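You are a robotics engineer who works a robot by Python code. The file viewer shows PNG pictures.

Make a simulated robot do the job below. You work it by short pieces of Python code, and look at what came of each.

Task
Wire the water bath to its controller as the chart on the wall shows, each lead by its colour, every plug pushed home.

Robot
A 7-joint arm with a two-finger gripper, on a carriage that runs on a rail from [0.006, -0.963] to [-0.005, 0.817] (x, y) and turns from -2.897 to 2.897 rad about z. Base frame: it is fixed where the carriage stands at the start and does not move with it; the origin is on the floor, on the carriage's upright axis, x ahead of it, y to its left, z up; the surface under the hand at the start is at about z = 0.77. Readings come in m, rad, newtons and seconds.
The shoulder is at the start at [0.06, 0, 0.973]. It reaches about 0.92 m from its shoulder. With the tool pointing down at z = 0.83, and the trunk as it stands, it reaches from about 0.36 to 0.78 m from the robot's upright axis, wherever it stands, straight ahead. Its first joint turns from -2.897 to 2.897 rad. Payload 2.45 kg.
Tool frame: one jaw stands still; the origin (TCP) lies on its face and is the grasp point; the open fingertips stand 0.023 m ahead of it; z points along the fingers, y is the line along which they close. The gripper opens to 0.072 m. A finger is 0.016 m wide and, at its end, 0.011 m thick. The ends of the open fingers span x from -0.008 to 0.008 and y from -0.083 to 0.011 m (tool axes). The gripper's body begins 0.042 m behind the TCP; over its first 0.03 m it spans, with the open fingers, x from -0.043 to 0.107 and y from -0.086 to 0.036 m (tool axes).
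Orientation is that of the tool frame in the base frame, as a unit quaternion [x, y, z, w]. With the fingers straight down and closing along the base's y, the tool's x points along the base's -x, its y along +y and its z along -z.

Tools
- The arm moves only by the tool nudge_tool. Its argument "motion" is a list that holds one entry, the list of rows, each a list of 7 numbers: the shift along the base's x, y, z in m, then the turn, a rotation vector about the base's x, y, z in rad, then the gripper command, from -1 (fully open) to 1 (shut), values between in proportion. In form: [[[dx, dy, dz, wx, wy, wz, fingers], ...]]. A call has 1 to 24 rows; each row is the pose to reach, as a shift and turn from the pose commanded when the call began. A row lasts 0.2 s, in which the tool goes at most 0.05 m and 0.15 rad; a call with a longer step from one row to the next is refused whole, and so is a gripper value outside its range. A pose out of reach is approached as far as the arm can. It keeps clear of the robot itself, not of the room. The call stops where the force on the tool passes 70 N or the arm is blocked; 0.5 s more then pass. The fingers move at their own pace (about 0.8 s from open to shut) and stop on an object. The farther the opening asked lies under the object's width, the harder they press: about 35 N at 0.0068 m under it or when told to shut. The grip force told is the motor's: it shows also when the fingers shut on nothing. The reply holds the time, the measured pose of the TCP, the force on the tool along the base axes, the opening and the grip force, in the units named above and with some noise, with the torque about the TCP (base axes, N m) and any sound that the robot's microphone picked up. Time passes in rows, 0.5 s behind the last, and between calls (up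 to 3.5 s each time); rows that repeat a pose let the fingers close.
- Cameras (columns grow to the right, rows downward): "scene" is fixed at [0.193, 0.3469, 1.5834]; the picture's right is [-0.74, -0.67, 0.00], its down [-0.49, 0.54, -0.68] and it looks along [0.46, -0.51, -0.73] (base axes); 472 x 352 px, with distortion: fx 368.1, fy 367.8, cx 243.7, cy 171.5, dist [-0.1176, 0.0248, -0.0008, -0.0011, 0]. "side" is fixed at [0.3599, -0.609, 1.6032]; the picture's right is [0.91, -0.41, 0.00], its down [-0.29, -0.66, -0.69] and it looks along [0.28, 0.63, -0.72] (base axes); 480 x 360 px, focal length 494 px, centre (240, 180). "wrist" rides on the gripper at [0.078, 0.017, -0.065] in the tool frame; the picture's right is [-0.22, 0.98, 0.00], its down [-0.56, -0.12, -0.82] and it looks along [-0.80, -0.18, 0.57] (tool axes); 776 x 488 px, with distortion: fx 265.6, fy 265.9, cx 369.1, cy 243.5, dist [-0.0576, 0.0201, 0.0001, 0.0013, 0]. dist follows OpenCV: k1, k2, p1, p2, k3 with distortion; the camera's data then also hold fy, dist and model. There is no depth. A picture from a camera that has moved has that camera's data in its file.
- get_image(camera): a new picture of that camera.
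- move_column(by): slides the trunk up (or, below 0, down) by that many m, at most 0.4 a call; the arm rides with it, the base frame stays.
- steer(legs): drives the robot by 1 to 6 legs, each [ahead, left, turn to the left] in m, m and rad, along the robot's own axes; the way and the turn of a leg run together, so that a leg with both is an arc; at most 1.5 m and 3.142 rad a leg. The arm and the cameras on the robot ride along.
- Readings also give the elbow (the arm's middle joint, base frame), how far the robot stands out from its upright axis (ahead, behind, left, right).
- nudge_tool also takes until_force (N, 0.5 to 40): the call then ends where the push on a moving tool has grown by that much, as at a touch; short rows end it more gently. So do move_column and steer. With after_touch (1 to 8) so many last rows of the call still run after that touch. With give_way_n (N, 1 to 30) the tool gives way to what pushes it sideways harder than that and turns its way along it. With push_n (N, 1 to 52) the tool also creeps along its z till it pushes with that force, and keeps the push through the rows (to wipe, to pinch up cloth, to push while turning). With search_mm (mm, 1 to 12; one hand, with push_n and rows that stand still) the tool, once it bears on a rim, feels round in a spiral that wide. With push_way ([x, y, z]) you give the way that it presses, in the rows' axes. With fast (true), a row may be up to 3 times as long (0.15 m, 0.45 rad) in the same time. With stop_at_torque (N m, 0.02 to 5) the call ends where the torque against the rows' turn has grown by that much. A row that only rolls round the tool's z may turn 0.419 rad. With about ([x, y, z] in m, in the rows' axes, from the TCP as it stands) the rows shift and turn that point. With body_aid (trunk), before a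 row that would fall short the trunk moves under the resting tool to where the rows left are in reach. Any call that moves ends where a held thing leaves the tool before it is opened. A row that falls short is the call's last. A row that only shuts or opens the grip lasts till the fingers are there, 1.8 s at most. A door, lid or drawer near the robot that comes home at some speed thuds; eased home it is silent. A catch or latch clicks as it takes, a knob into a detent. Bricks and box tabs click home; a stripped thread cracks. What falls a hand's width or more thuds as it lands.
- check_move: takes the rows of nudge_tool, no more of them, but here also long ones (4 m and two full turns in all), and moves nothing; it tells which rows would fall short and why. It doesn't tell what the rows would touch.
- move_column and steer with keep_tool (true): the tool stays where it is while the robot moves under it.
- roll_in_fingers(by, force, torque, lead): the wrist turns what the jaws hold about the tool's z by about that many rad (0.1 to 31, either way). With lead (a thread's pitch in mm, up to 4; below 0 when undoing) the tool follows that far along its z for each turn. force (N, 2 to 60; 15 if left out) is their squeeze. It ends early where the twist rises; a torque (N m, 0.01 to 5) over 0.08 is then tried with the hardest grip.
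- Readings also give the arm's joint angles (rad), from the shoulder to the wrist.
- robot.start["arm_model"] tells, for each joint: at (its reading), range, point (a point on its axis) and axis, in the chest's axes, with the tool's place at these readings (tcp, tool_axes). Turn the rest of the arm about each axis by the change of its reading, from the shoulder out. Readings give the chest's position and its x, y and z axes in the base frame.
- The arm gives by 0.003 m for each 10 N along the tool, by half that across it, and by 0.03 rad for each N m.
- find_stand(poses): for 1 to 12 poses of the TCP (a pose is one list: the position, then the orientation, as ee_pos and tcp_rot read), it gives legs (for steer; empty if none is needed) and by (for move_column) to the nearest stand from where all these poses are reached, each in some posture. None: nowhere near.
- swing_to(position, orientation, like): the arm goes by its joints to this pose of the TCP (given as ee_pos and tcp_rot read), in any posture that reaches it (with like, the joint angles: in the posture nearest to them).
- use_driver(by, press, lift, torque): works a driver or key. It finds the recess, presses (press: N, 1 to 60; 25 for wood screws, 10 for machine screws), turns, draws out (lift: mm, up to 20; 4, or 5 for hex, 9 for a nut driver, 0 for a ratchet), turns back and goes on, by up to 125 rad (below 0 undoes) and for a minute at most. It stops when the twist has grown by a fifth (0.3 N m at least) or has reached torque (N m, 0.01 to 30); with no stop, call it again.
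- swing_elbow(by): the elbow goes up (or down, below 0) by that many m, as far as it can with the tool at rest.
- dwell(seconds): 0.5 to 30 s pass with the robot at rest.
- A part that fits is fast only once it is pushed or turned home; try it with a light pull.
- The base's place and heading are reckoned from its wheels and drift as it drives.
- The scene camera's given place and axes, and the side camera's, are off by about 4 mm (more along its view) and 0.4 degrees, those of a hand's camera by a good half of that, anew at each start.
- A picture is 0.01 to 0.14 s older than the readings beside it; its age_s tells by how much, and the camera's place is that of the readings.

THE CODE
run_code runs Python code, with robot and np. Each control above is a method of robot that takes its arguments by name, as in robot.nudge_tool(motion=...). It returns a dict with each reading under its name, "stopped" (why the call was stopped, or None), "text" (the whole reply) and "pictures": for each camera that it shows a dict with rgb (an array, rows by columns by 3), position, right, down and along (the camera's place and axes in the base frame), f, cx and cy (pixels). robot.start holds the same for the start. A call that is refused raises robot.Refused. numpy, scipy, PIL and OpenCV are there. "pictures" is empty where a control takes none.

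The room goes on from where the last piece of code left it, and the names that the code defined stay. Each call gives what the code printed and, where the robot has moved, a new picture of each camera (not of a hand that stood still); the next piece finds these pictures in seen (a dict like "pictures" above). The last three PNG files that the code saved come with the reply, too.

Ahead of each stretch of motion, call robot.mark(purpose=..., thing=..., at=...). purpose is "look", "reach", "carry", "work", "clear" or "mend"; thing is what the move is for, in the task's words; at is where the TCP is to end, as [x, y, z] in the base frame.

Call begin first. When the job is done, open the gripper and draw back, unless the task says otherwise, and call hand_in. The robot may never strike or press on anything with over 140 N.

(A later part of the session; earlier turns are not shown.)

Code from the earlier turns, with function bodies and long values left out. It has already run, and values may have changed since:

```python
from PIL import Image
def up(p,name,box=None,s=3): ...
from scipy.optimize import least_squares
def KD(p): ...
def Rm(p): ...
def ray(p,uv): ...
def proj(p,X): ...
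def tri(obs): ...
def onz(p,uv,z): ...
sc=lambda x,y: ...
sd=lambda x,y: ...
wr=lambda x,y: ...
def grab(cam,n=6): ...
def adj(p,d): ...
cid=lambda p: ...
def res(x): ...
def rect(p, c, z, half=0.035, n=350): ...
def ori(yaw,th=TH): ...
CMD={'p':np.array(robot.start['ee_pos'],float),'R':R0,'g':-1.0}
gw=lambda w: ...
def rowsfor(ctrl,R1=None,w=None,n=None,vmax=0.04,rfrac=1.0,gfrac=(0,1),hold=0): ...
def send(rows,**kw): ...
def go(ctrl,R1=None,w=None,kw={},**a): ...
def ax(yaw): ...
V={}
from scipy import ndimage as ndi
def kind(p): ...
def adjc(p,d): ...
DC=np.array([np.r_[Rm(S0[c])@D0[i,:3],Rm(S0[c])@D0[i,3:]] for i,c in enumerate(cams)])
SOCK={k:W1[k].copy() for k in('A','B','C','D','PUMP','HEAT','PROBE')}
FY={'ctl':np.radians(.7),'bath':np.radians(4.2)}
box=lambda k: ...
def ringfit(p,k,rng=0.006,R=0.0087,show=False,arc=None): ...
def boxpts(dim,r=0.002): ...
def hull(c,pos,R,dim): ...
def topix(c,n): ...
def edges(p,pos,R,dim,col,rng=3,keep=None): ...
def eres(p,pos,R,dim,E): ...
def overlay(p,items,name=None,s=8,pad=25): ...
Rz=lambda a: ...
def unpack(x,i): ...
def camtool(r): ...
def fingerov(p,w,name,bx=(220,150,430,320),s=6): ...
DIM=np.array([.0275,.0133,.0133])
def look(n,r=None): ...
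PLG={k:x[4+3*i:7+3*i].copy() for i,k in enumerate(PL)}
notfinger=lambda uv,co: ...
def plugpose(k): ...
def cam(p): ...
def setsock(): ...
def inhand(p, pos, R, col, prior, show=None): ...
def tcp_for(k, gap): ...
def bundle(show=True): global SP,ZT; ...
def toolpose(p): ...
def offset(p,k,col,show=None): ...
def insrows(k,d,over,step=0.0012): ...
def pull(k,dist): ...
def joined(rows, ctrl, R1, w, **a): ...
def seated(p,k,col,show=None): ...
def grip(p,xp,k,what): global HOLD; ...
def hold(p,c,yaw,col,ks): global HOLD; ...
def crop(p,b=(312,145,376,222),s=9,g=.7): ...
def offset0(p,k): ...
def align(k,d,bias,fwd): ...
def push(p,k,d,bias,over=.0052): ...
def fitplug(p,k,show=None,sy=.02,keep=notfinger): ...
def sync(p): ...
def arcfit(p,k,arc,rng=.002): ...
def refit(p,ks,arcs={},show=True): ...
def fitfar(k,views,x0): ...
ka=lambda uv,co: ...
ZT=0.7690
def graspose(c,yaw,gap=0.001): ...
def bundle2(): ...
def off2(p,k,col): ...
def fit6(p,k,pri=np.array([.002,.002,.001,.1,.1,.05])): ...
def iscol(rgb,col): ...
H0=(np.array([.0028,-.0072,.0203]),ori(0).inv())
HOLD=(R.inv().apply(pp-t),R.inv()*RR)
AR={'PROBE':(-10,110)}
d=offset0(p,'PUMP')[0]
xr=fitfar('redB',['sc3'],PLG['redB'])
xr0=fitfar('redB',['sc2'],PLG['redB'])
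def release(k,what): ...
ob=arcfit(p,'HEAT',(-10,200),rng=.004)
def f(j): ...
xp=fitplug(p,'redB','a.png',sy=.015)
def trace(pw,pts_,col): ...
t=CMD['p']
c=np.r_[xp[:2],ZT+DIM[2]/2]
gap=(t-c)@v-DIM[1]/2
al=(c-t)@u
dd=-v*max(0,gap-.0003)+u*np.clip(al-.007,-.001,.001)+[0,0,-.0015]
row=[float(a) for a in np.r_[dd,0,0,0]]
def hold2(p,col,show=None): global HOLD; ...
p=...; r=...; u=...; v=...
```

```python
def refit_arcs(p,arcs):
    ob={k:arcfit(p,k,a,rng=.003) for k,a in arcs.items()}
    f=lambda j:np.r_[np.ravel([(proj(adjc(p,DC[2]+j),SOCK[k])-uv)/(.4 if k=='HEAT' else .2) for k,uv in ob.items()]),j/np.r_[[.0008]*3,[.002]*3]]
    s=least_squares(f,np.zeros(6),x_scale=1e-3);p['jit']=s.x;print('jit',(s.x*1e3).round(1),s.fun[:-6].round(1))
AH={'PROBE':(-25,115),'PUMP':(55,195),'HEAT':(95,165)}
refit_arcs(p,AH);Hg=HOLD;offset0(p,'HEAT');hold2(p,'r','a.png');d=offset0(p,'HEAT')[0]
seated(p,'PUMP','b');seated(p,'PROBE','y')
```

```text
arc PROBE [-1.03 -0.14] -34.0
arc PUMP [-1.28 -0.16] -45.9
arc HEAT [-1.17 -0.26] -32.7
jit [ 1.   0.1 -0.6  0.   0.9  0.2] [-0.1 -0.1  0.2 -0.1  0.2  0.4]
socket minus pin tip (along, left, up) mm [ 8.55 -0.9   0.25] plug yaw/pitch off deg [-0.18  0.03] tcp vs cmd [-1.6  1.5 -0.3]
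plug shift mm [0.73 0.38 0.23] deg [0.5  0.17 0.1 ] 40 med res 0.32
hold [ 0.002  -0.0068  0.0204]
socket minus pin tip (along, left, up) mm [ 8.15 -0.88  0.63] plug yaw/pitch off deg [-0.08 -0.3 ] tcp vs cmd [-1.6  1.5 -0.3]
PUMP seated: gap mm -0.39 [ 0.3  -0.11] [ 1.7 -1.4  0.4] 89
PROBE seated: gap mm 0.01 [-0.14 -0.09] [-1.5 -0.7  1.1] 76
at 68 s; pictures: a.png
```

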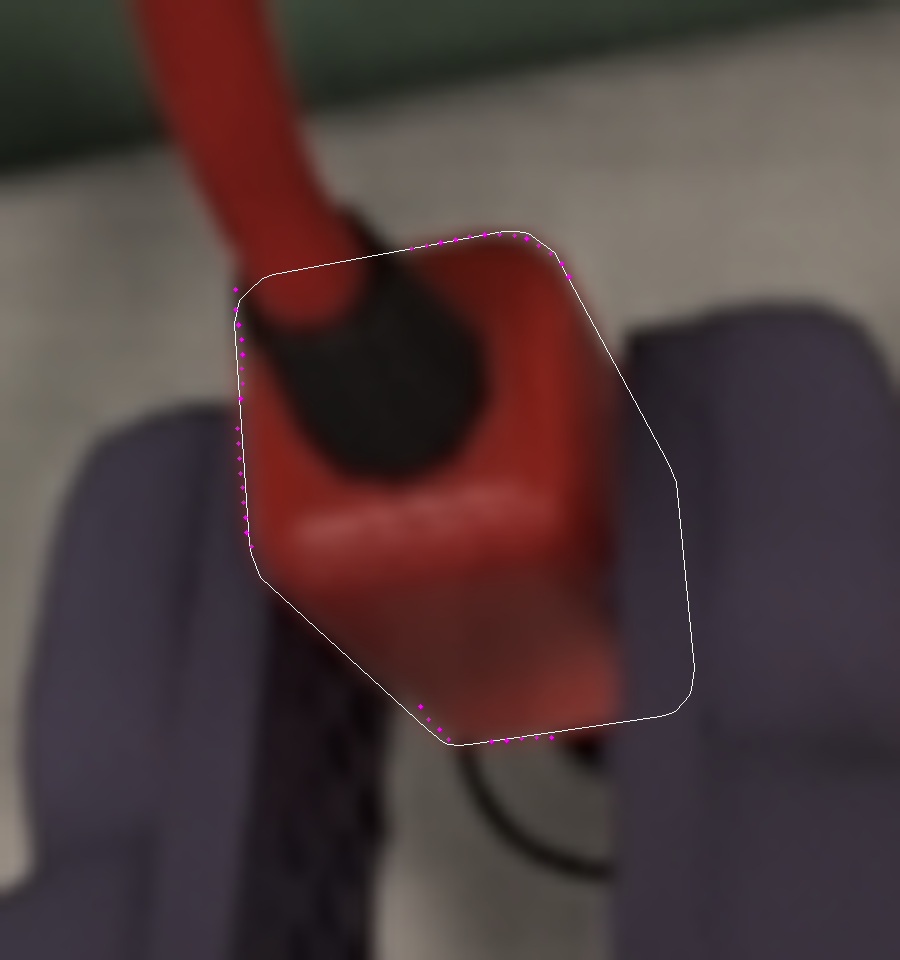

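```python
bias=(-.0004,-.0004)
robot.mark(purpose='work',thing='red plug into bath socket HEAT',at=list(toolpose(p)[0]+u*(d[0]+.008)+[0,0,.001]))
r=align('HEAT',d,bias,d[0]-.003)
AH2={'PROBE':(-25,115),'PUMP':(55,195)}
p=look('rB_ins2',r);refit_arcs(p,AH2);d=offset0(p,'HEAT')[0]
if np.hypot(d[1]-bias[0],d[2]-bias[1])<.0011:
    CMD['p']=toolpose(p)[0]-.001*u
    r=push(p,'HEAT',d,bias,over=.005)
    p=look('rB_in',r);refit_arcs(p,AH2);d=offset0(p,'HEAT')[0]
up(p,'b.png',(200,120,520,260),4.5)
```

```text
stopped None pos [0.6945, 0.1248, 0.8288] err mm [-1.4  2.5  0.8] rot err [-0.003  -0.0018 -0.    ] F [0.4, -0.5, 0.1] T [-0.04, 0.02, -0.03] w 0.0129 34.8 []
rB_ins2 tcp [0.696  0.1239 0.8286] vs cmd mm [0.1 1.6 0.6] [-0.0055  0.0008 -0.001 ]
arc PROBE [0.48 0.72] -35.7
arc PUMP [-0.52  0.65] -47.0
jit [ 0.  -0.4 -1.2  0.5 -0.2  0.4] [-0.3 -0.1  0.3  0. ]
socket minus pin tip (along, left, up) mm [ 2.57 -0.73 -1.09] plug yaw/pitch off deg [ 0.03 -0.26] tcp vs cmd [-1.2  1.8  0.4]
stopped None pos [0.7046, 0.1255, 0.8282] err mm [-5.6  0.5  0.5] rot err [-0.0046  0.0107 -0.0044] F [-16.8, -3.8, 3.0] T [-0.05, 0.17, -0.12] w 0.0129 35.0 ['heard: snap']
rB_in tcp [0.7068 0.1245 0.8285] vs cmd mm [-3.4 -0.4  0.8] [-0.0062  0.0076 -0.0062]
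arc PROBE [0.85 1.19] -36.1
arc PUMP [-0.77  1.07] -49.4
jit [-0.  -0.6 -1.8  0.8 -0.4  0.6] [-0.4 -0.2  0.3  0. ]
socket minus pin tip (along, left, up) mm [-7.44 -0.46 -0.52] plug yaw/pitch off deg [-0.28 -0.67] tcp vs cmd [-5.3 -0.2  0.3]
at 72 s; pictures: scene, wrist, side, b.png
```

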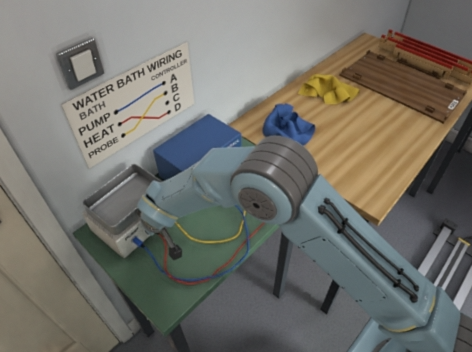

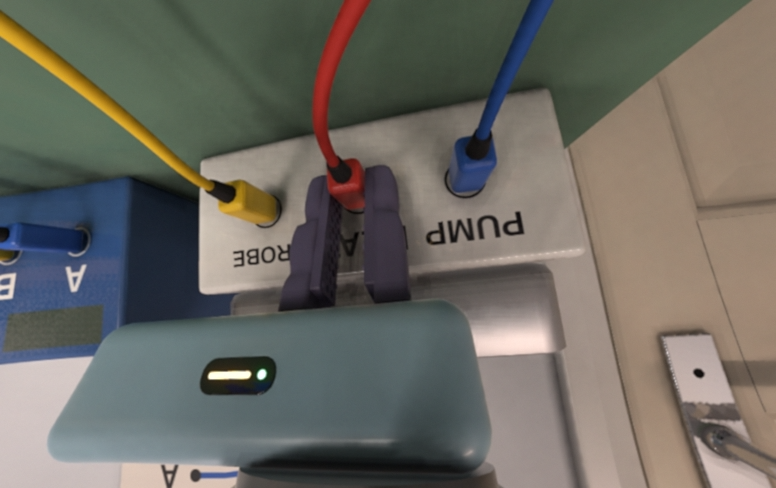

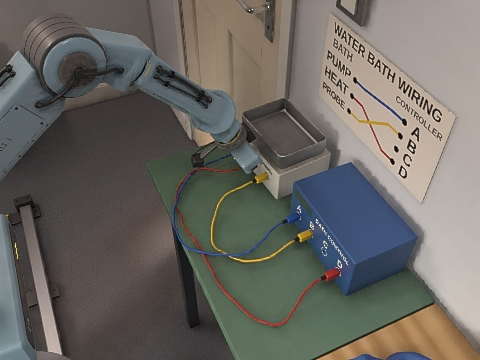

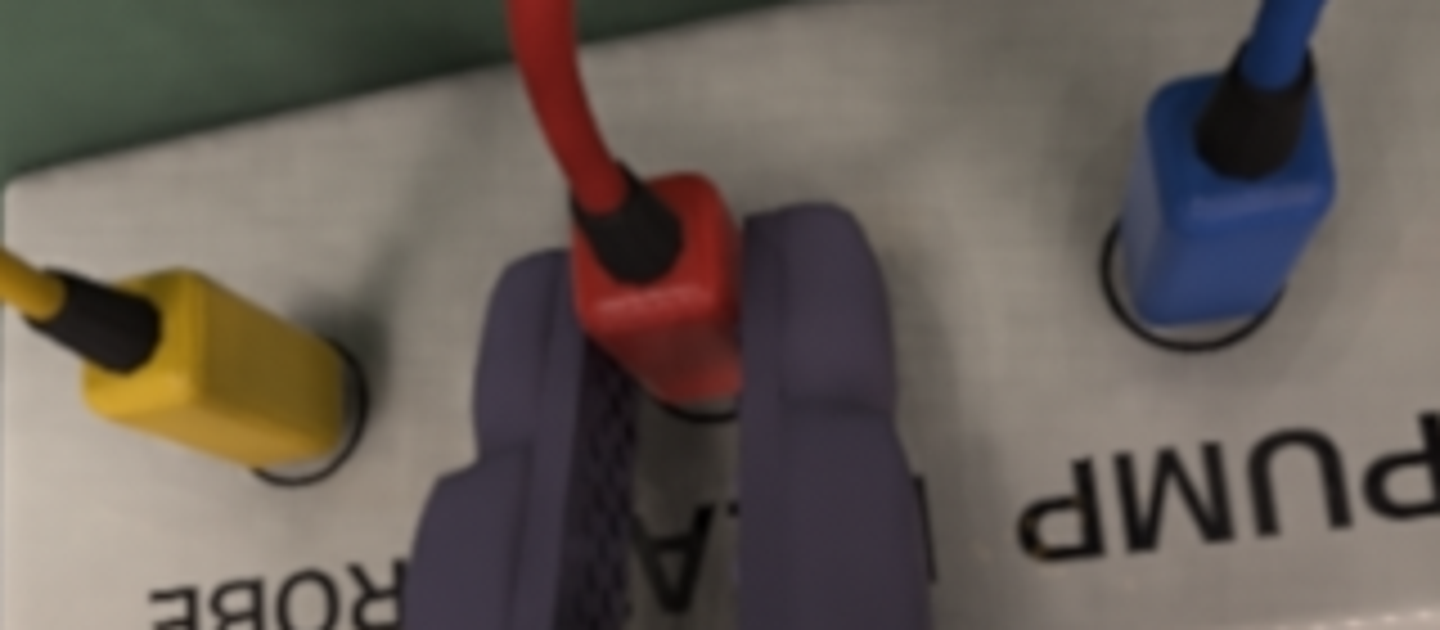

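```python
robot.mark(purpose='work',thing='red plug in socket HEAT, light pull to check',at=list(np.array(r['ee_pos'])))
r=pull('HEAT',.0086)
p=look('rB_pull',r);refit_arcs(p,AH2);d=offset0(p,'HEAT')[0]
if d[0]<-.0069 and r['wrist_force'][0]>1.5:
    rel=release('HEAT','red plug in socket HEAT')
    tz=CMD['R'].as_matrix()[:,2];p1=CMD['p']+np.array(rel[-1][:3]);end=p1+[-.11,0,.125]
    robot.mark(purpose='clear',thing='hand away from the wired bath',at=list(end))
    r=send(joined(rel,[p1-.07*tz,end],None,0.072,vmax=.03,gfrac=(.42,1)))
    p=look('end',r);V['sdE']=grab('side');V['scE']=grab('scene')
    up(p,'a.png',(100,0,560,260),3);up(V['sdE'],'b.png',(140,110,380,340),5)
```

```text
stopped None pos [0.7049, 0.125, 0.8278] err mm [3.3 0.7 0.1] rot err [-0.0033 -0.0077  0.0019] F [9.2, 0.5, -1.4] T [0.02, -0.11, 0.05] w 0.0129 34.5 ['mean force: [8.55, 0.1, -1.57]']
rB_pull tcp [0.705  0.1238 0.8286] vs cmd mm [ 3.3 -0.4  0.9] [-0.0044 -0.006   0.0003]
arc PROBE [-0.07  1.38] -36.6
arc PUMP [-1.    1.31] -48.4
jit [ 0.4 -1.  -1.   1.   0.2  0.4] [-0.2 -0.1  0.2 -0. ]
socket minus pin tip (along, left, up) mm [-6.63 -0.49 -0.56] plug yaw/pitch off deg [0.13 0.1 ] tcp vs cmd [ 2.2  0.2 -0. ]
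at 73 s; pictures: scene, wrist, side
```

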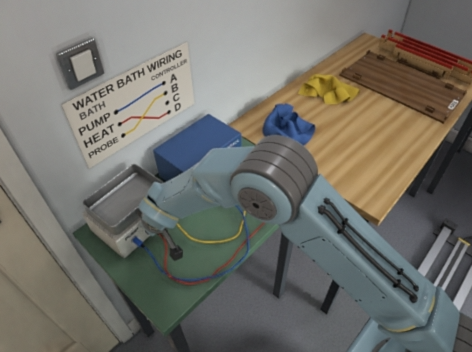

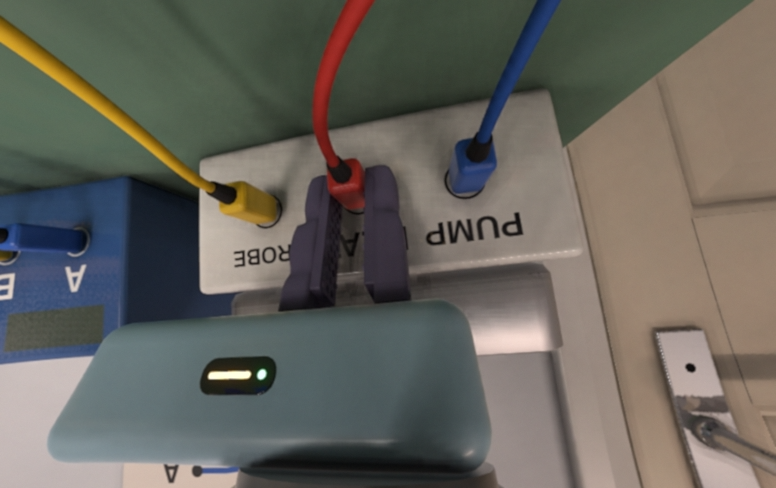

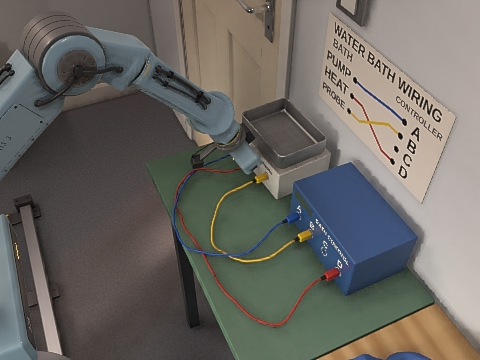

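```python
robot.mark(purpose='work',thing='red plug in socket HEAT, press home after the pull',at=list(toolpose(p)[0]+u*.001))
r=send([[float(c) for c in u*.0075*f]+[0,0,0,1.] for f in(.35,.65,.85,1)],until_force=30)
p=look('rB_in2',r);refit_arcs(p,AH2);d=offset0(p,'HEAT')[0]
Image.fromarray(np.hstack([crop(V[n],(325,190,375,225),9,.6) for n in('rB_in','rB_pull','rB_in2')])).save('a.png')
```

```text
stopped None pos [0.7059, 0.1249, 0.8283] err mm [-3.2  0.   0.6] rot err [-0.0045  0.0088 -0.0044] F [-12.6, -2.8, 2.3] T [-0.04, 0.13, -0.14] w 0.0129 35.2 []
rB_in2 tcp [0.7057 0.1254 0.8276] vs cmd mm [-3.4  0.6 -0.1] [-0.0072  0.0094 -0.006 ]
arc PROBE [ 1.26 -0.01] -35.9
arc PUMP [ 0.32 -0.08] -49.7
jit [-0.6  0.3 -1.  -0.1 -0.8  0.3] [-0.3 -0.1  0.2  0.1]
socket minus pin tip (along, left, up) mm [-7.25 -0.52 -0.49] plug yaw/pitch off deg [-0.29 -0.73] tcp vs cmd [-4.4 -0.   0.3]
at 74 s; pictures: scene, wrist, side, a.png
```

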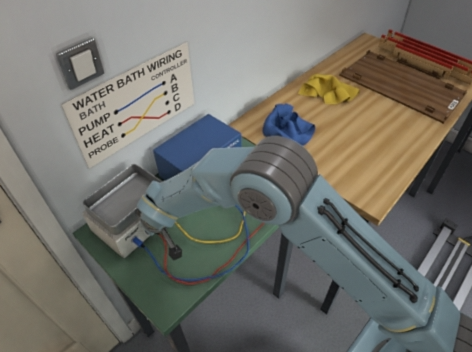

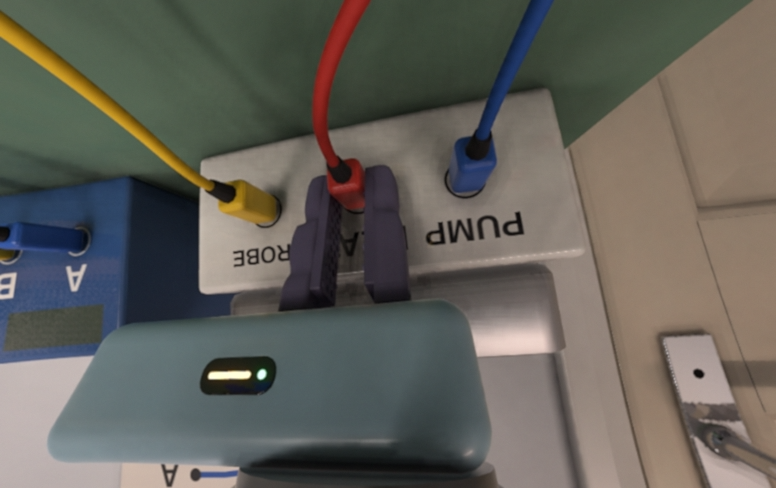

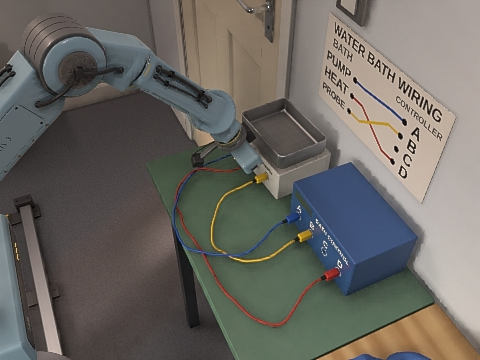

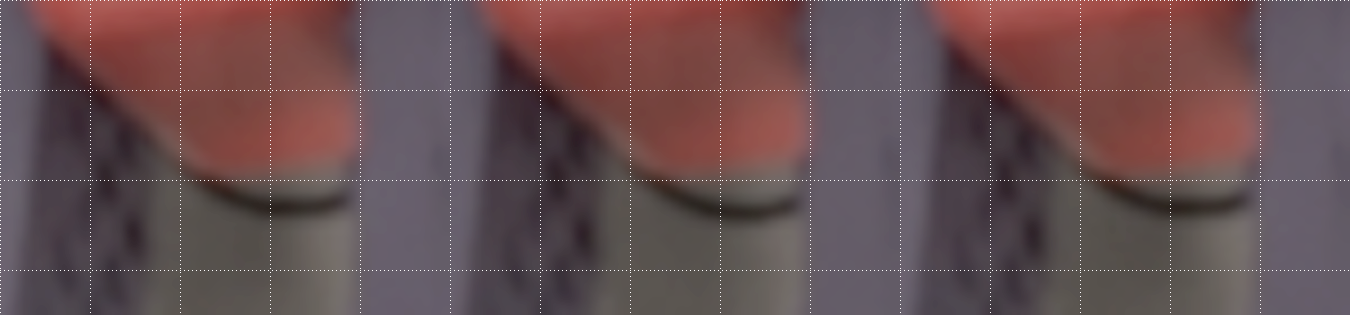

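```python
rel=[[float(c) for c in -.0045*u+.0003*v]+[0,0,0,gw(.014)],[float(c) for c in -.0055*u+.001*v]+[0,0,0,gw(.023)],[float(c) for c in -.006*u+.0025*v]+[0,0,0,gw(.024)]]
tz=CMD['R'].as_matrix()[:,2];p1=CMD['p']+np.array(rel[-1][:3]);end=p1+[-.11,0,.125]
robot.mark(purpose='clear',thing='hand away from the wired bath',at=list(end))
r=send(joined(rel,[p1-.07*tz,end],None,0.072,vmax=.03,gfrac=(.42,1)))
p=look('end',r);V['sdE']=grab('side');V['scE']=grab('scene')
up(p,'a.png',(100,0,560,260),3);up(V['sdE'],'b.png',(140,110,380,340),5)
```

```text
stopped None pos [0.5951, 0.1276, 0.9524] err mm [ 2.2  0.7 -0.3] rot err [-0.003  -0.0018 -0.    ] F [0.3, 1.1, 0.6] T [-0.02, 0.02, 0.02] w 0.0721 0.1 []
end tcp [0.5945 0.1261 0.9519] vs cmd mm [ 1.6 -0.7 -0.8] [-0.0079 -0.0001  0.0001]
at 77 s; pictures: scene, wrist, side, a.png, b.png
```

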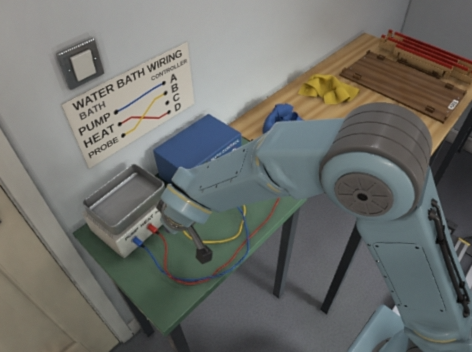

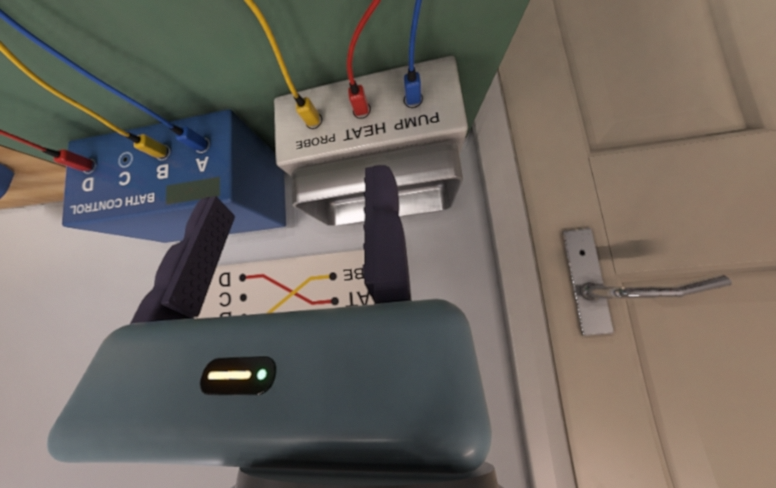

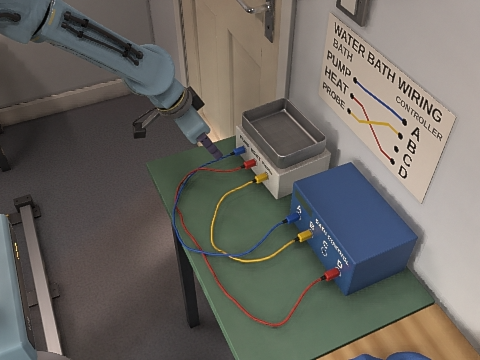

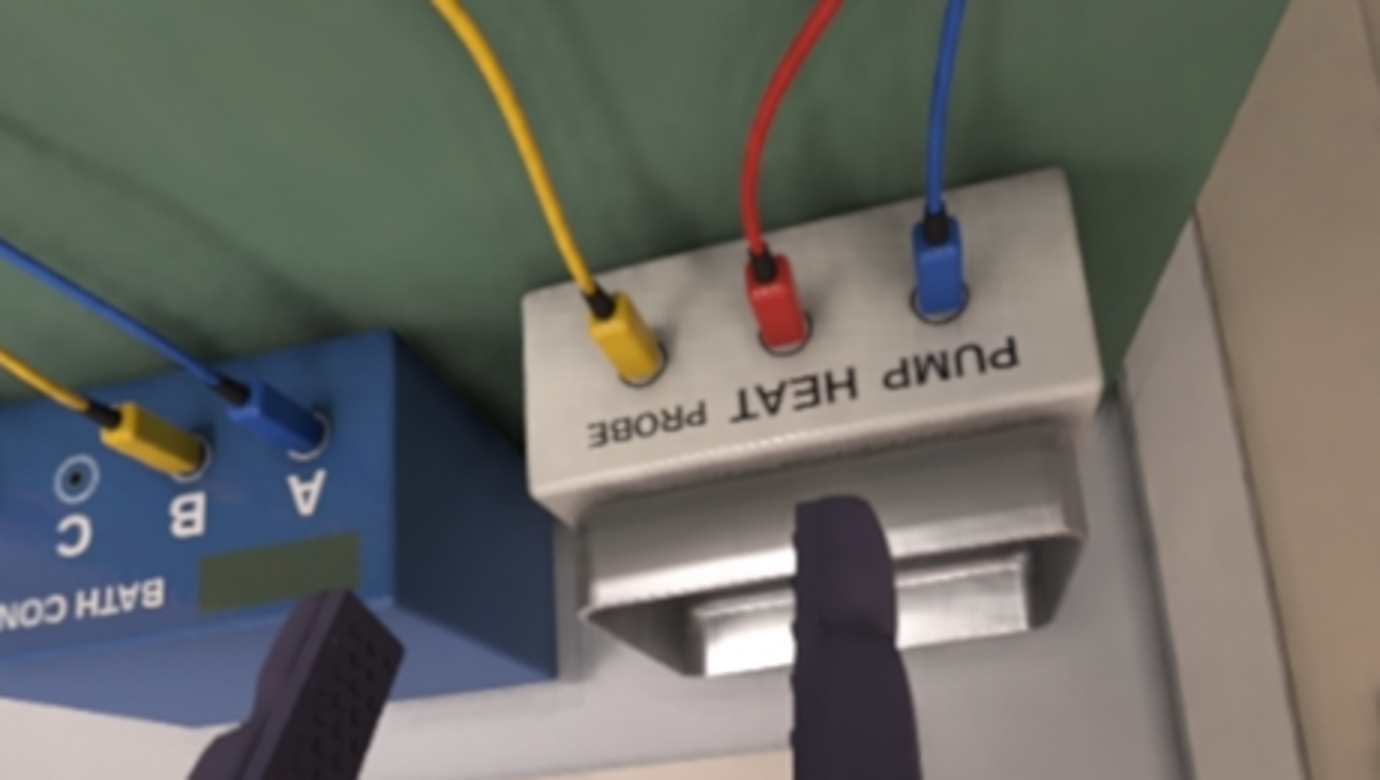

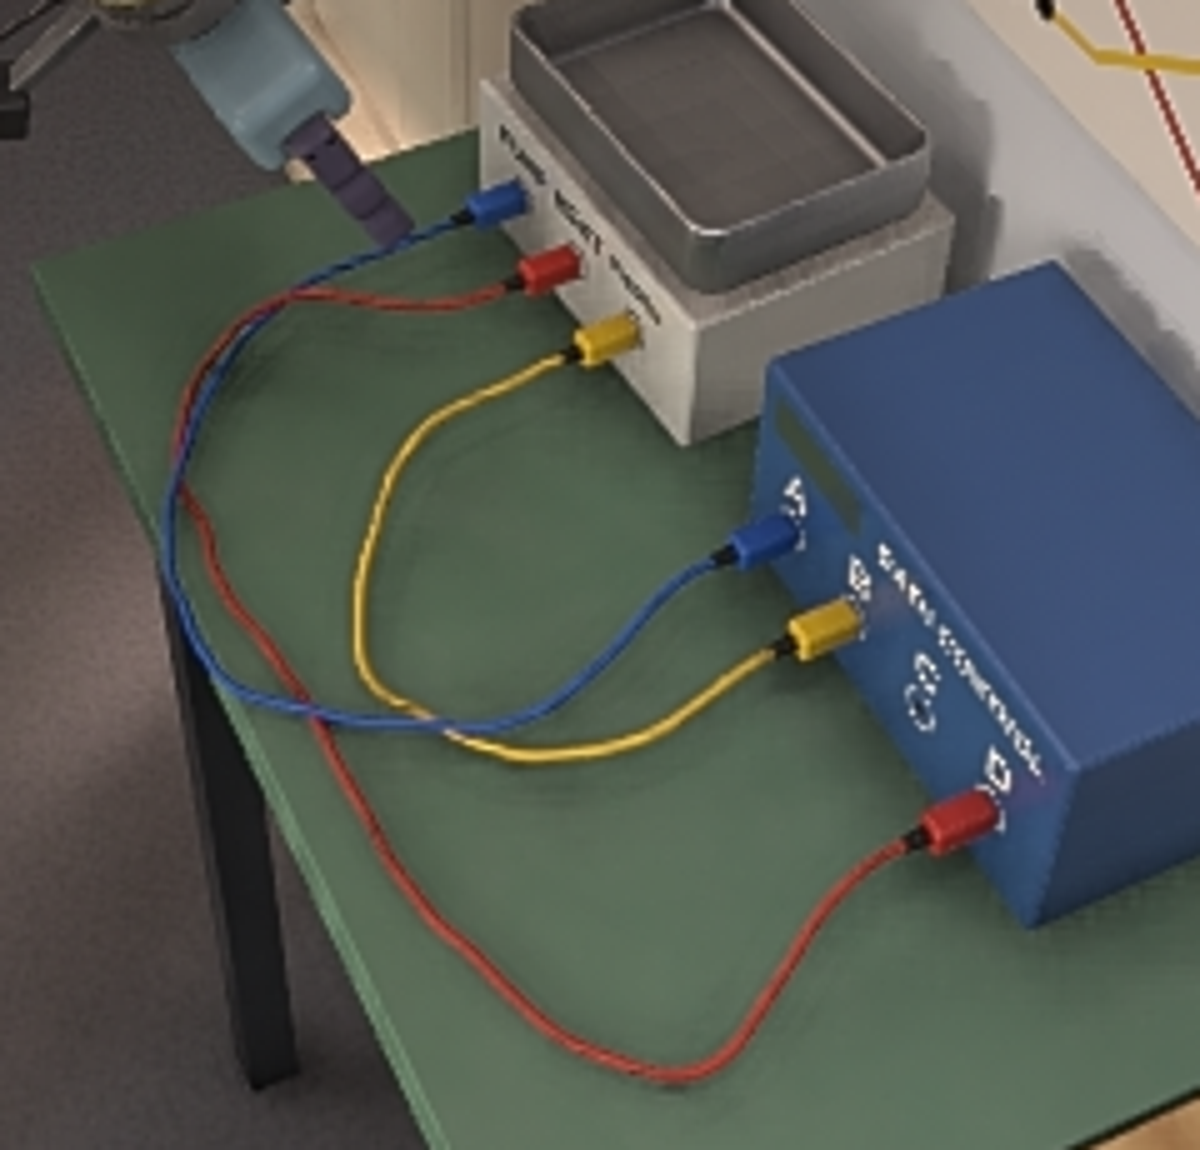

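```python
refit(p,['C'],{'PROBE':(-20,120),'HEAT':(0,160),'PUMP':(20,180)})
for k,col in(('PUMP','b'),('HEAT','r'),('PROBE','y'),('B','y'),('D','r')):seated(p,k,col)
seated(V['rC_ins2'],'B','y')
a=Image.fromarray(p['rgb'][110:200,40:230]).resize((1330,630),Image.BICUBIC);a.save('a.png')
df=np.abs(V['sdE']['rgb'].astype(int)-V['sd0']['rgb']).max(2);ds=np.abs(V['scE']['rgb'].astype(int)-V['sc0']['rgb']).max(2)
Image.fromarray(np.clip(np.hstack([df[:352],ds])*3,0,255).astype(np.uint8)).save('b.png')
```

```text
arc PROBE [-0.56 -0.04] -13.8
arc HEAT [-0.8  -0.26] -13.3
arc PUMP [-1.05 -0.4 ] -13.9
jit [ 0.9  0.2 -0.7  0.3  0.4  1.2] res [-0.1  0.  -0.4 -0.5  0.1  0.1  0.7  0.4]
PUMP seated: gap mm 0.24 [0.01 0.  ] [-0.7  0.8  0.1] 57
HEAT seated: gap mm -0.07 [ 0.16 -0.01] [ 1.4 -0.5  0.3] 56
PROBE seated: gap mm -0.33 [-0.02 -0.03] [-0.  -0.1 -0.4] 51
B seated: gap mm 1.27 [-0.33  0.58] [3.9 1.1 0.1] 58
D seated: gap mm 0.24 [-0.08  0.18] [ 2.3 -0.4 -0.2] 56
B seated: gap mm -0.36 [-0.17 -0.09] [ 3.3 -1.   0.9] 132
at 77 s; pictures: a.png, b.png
```

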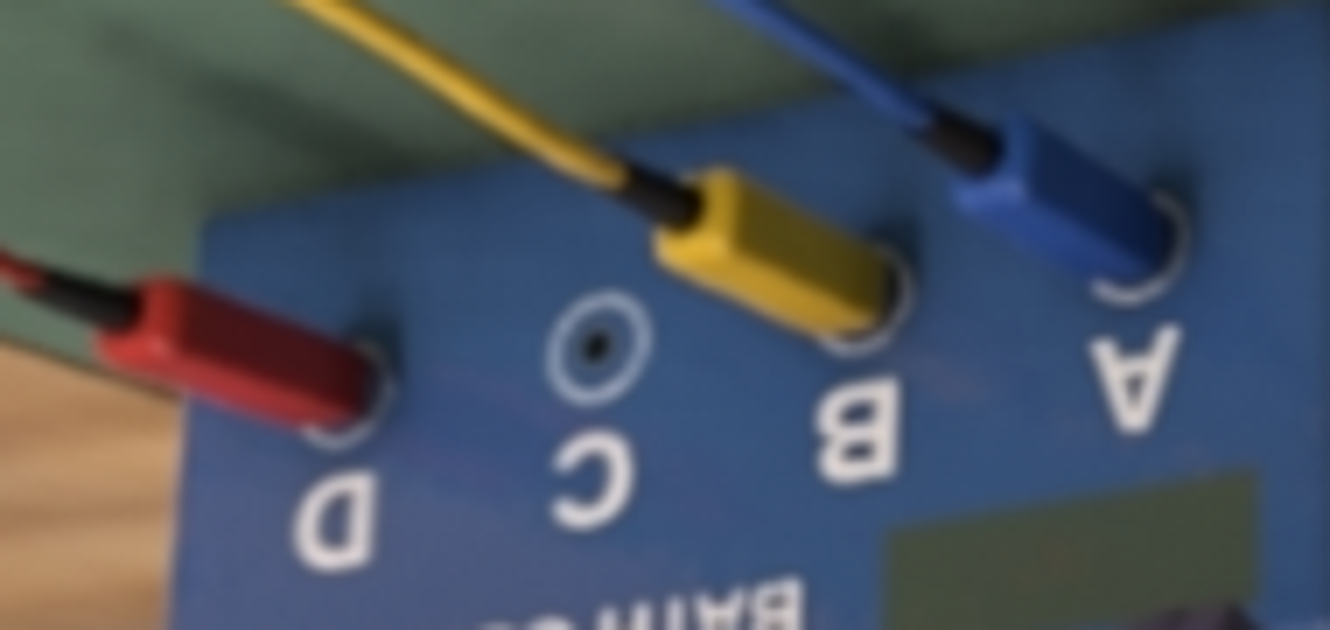

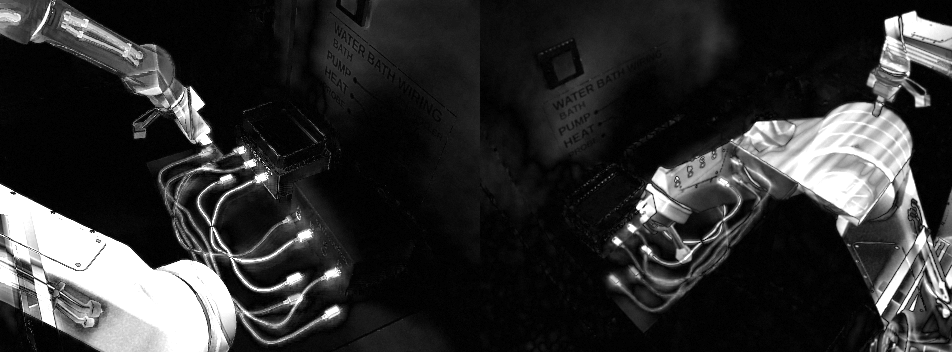

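Request:
hand_in()

```text
Handed in.
```

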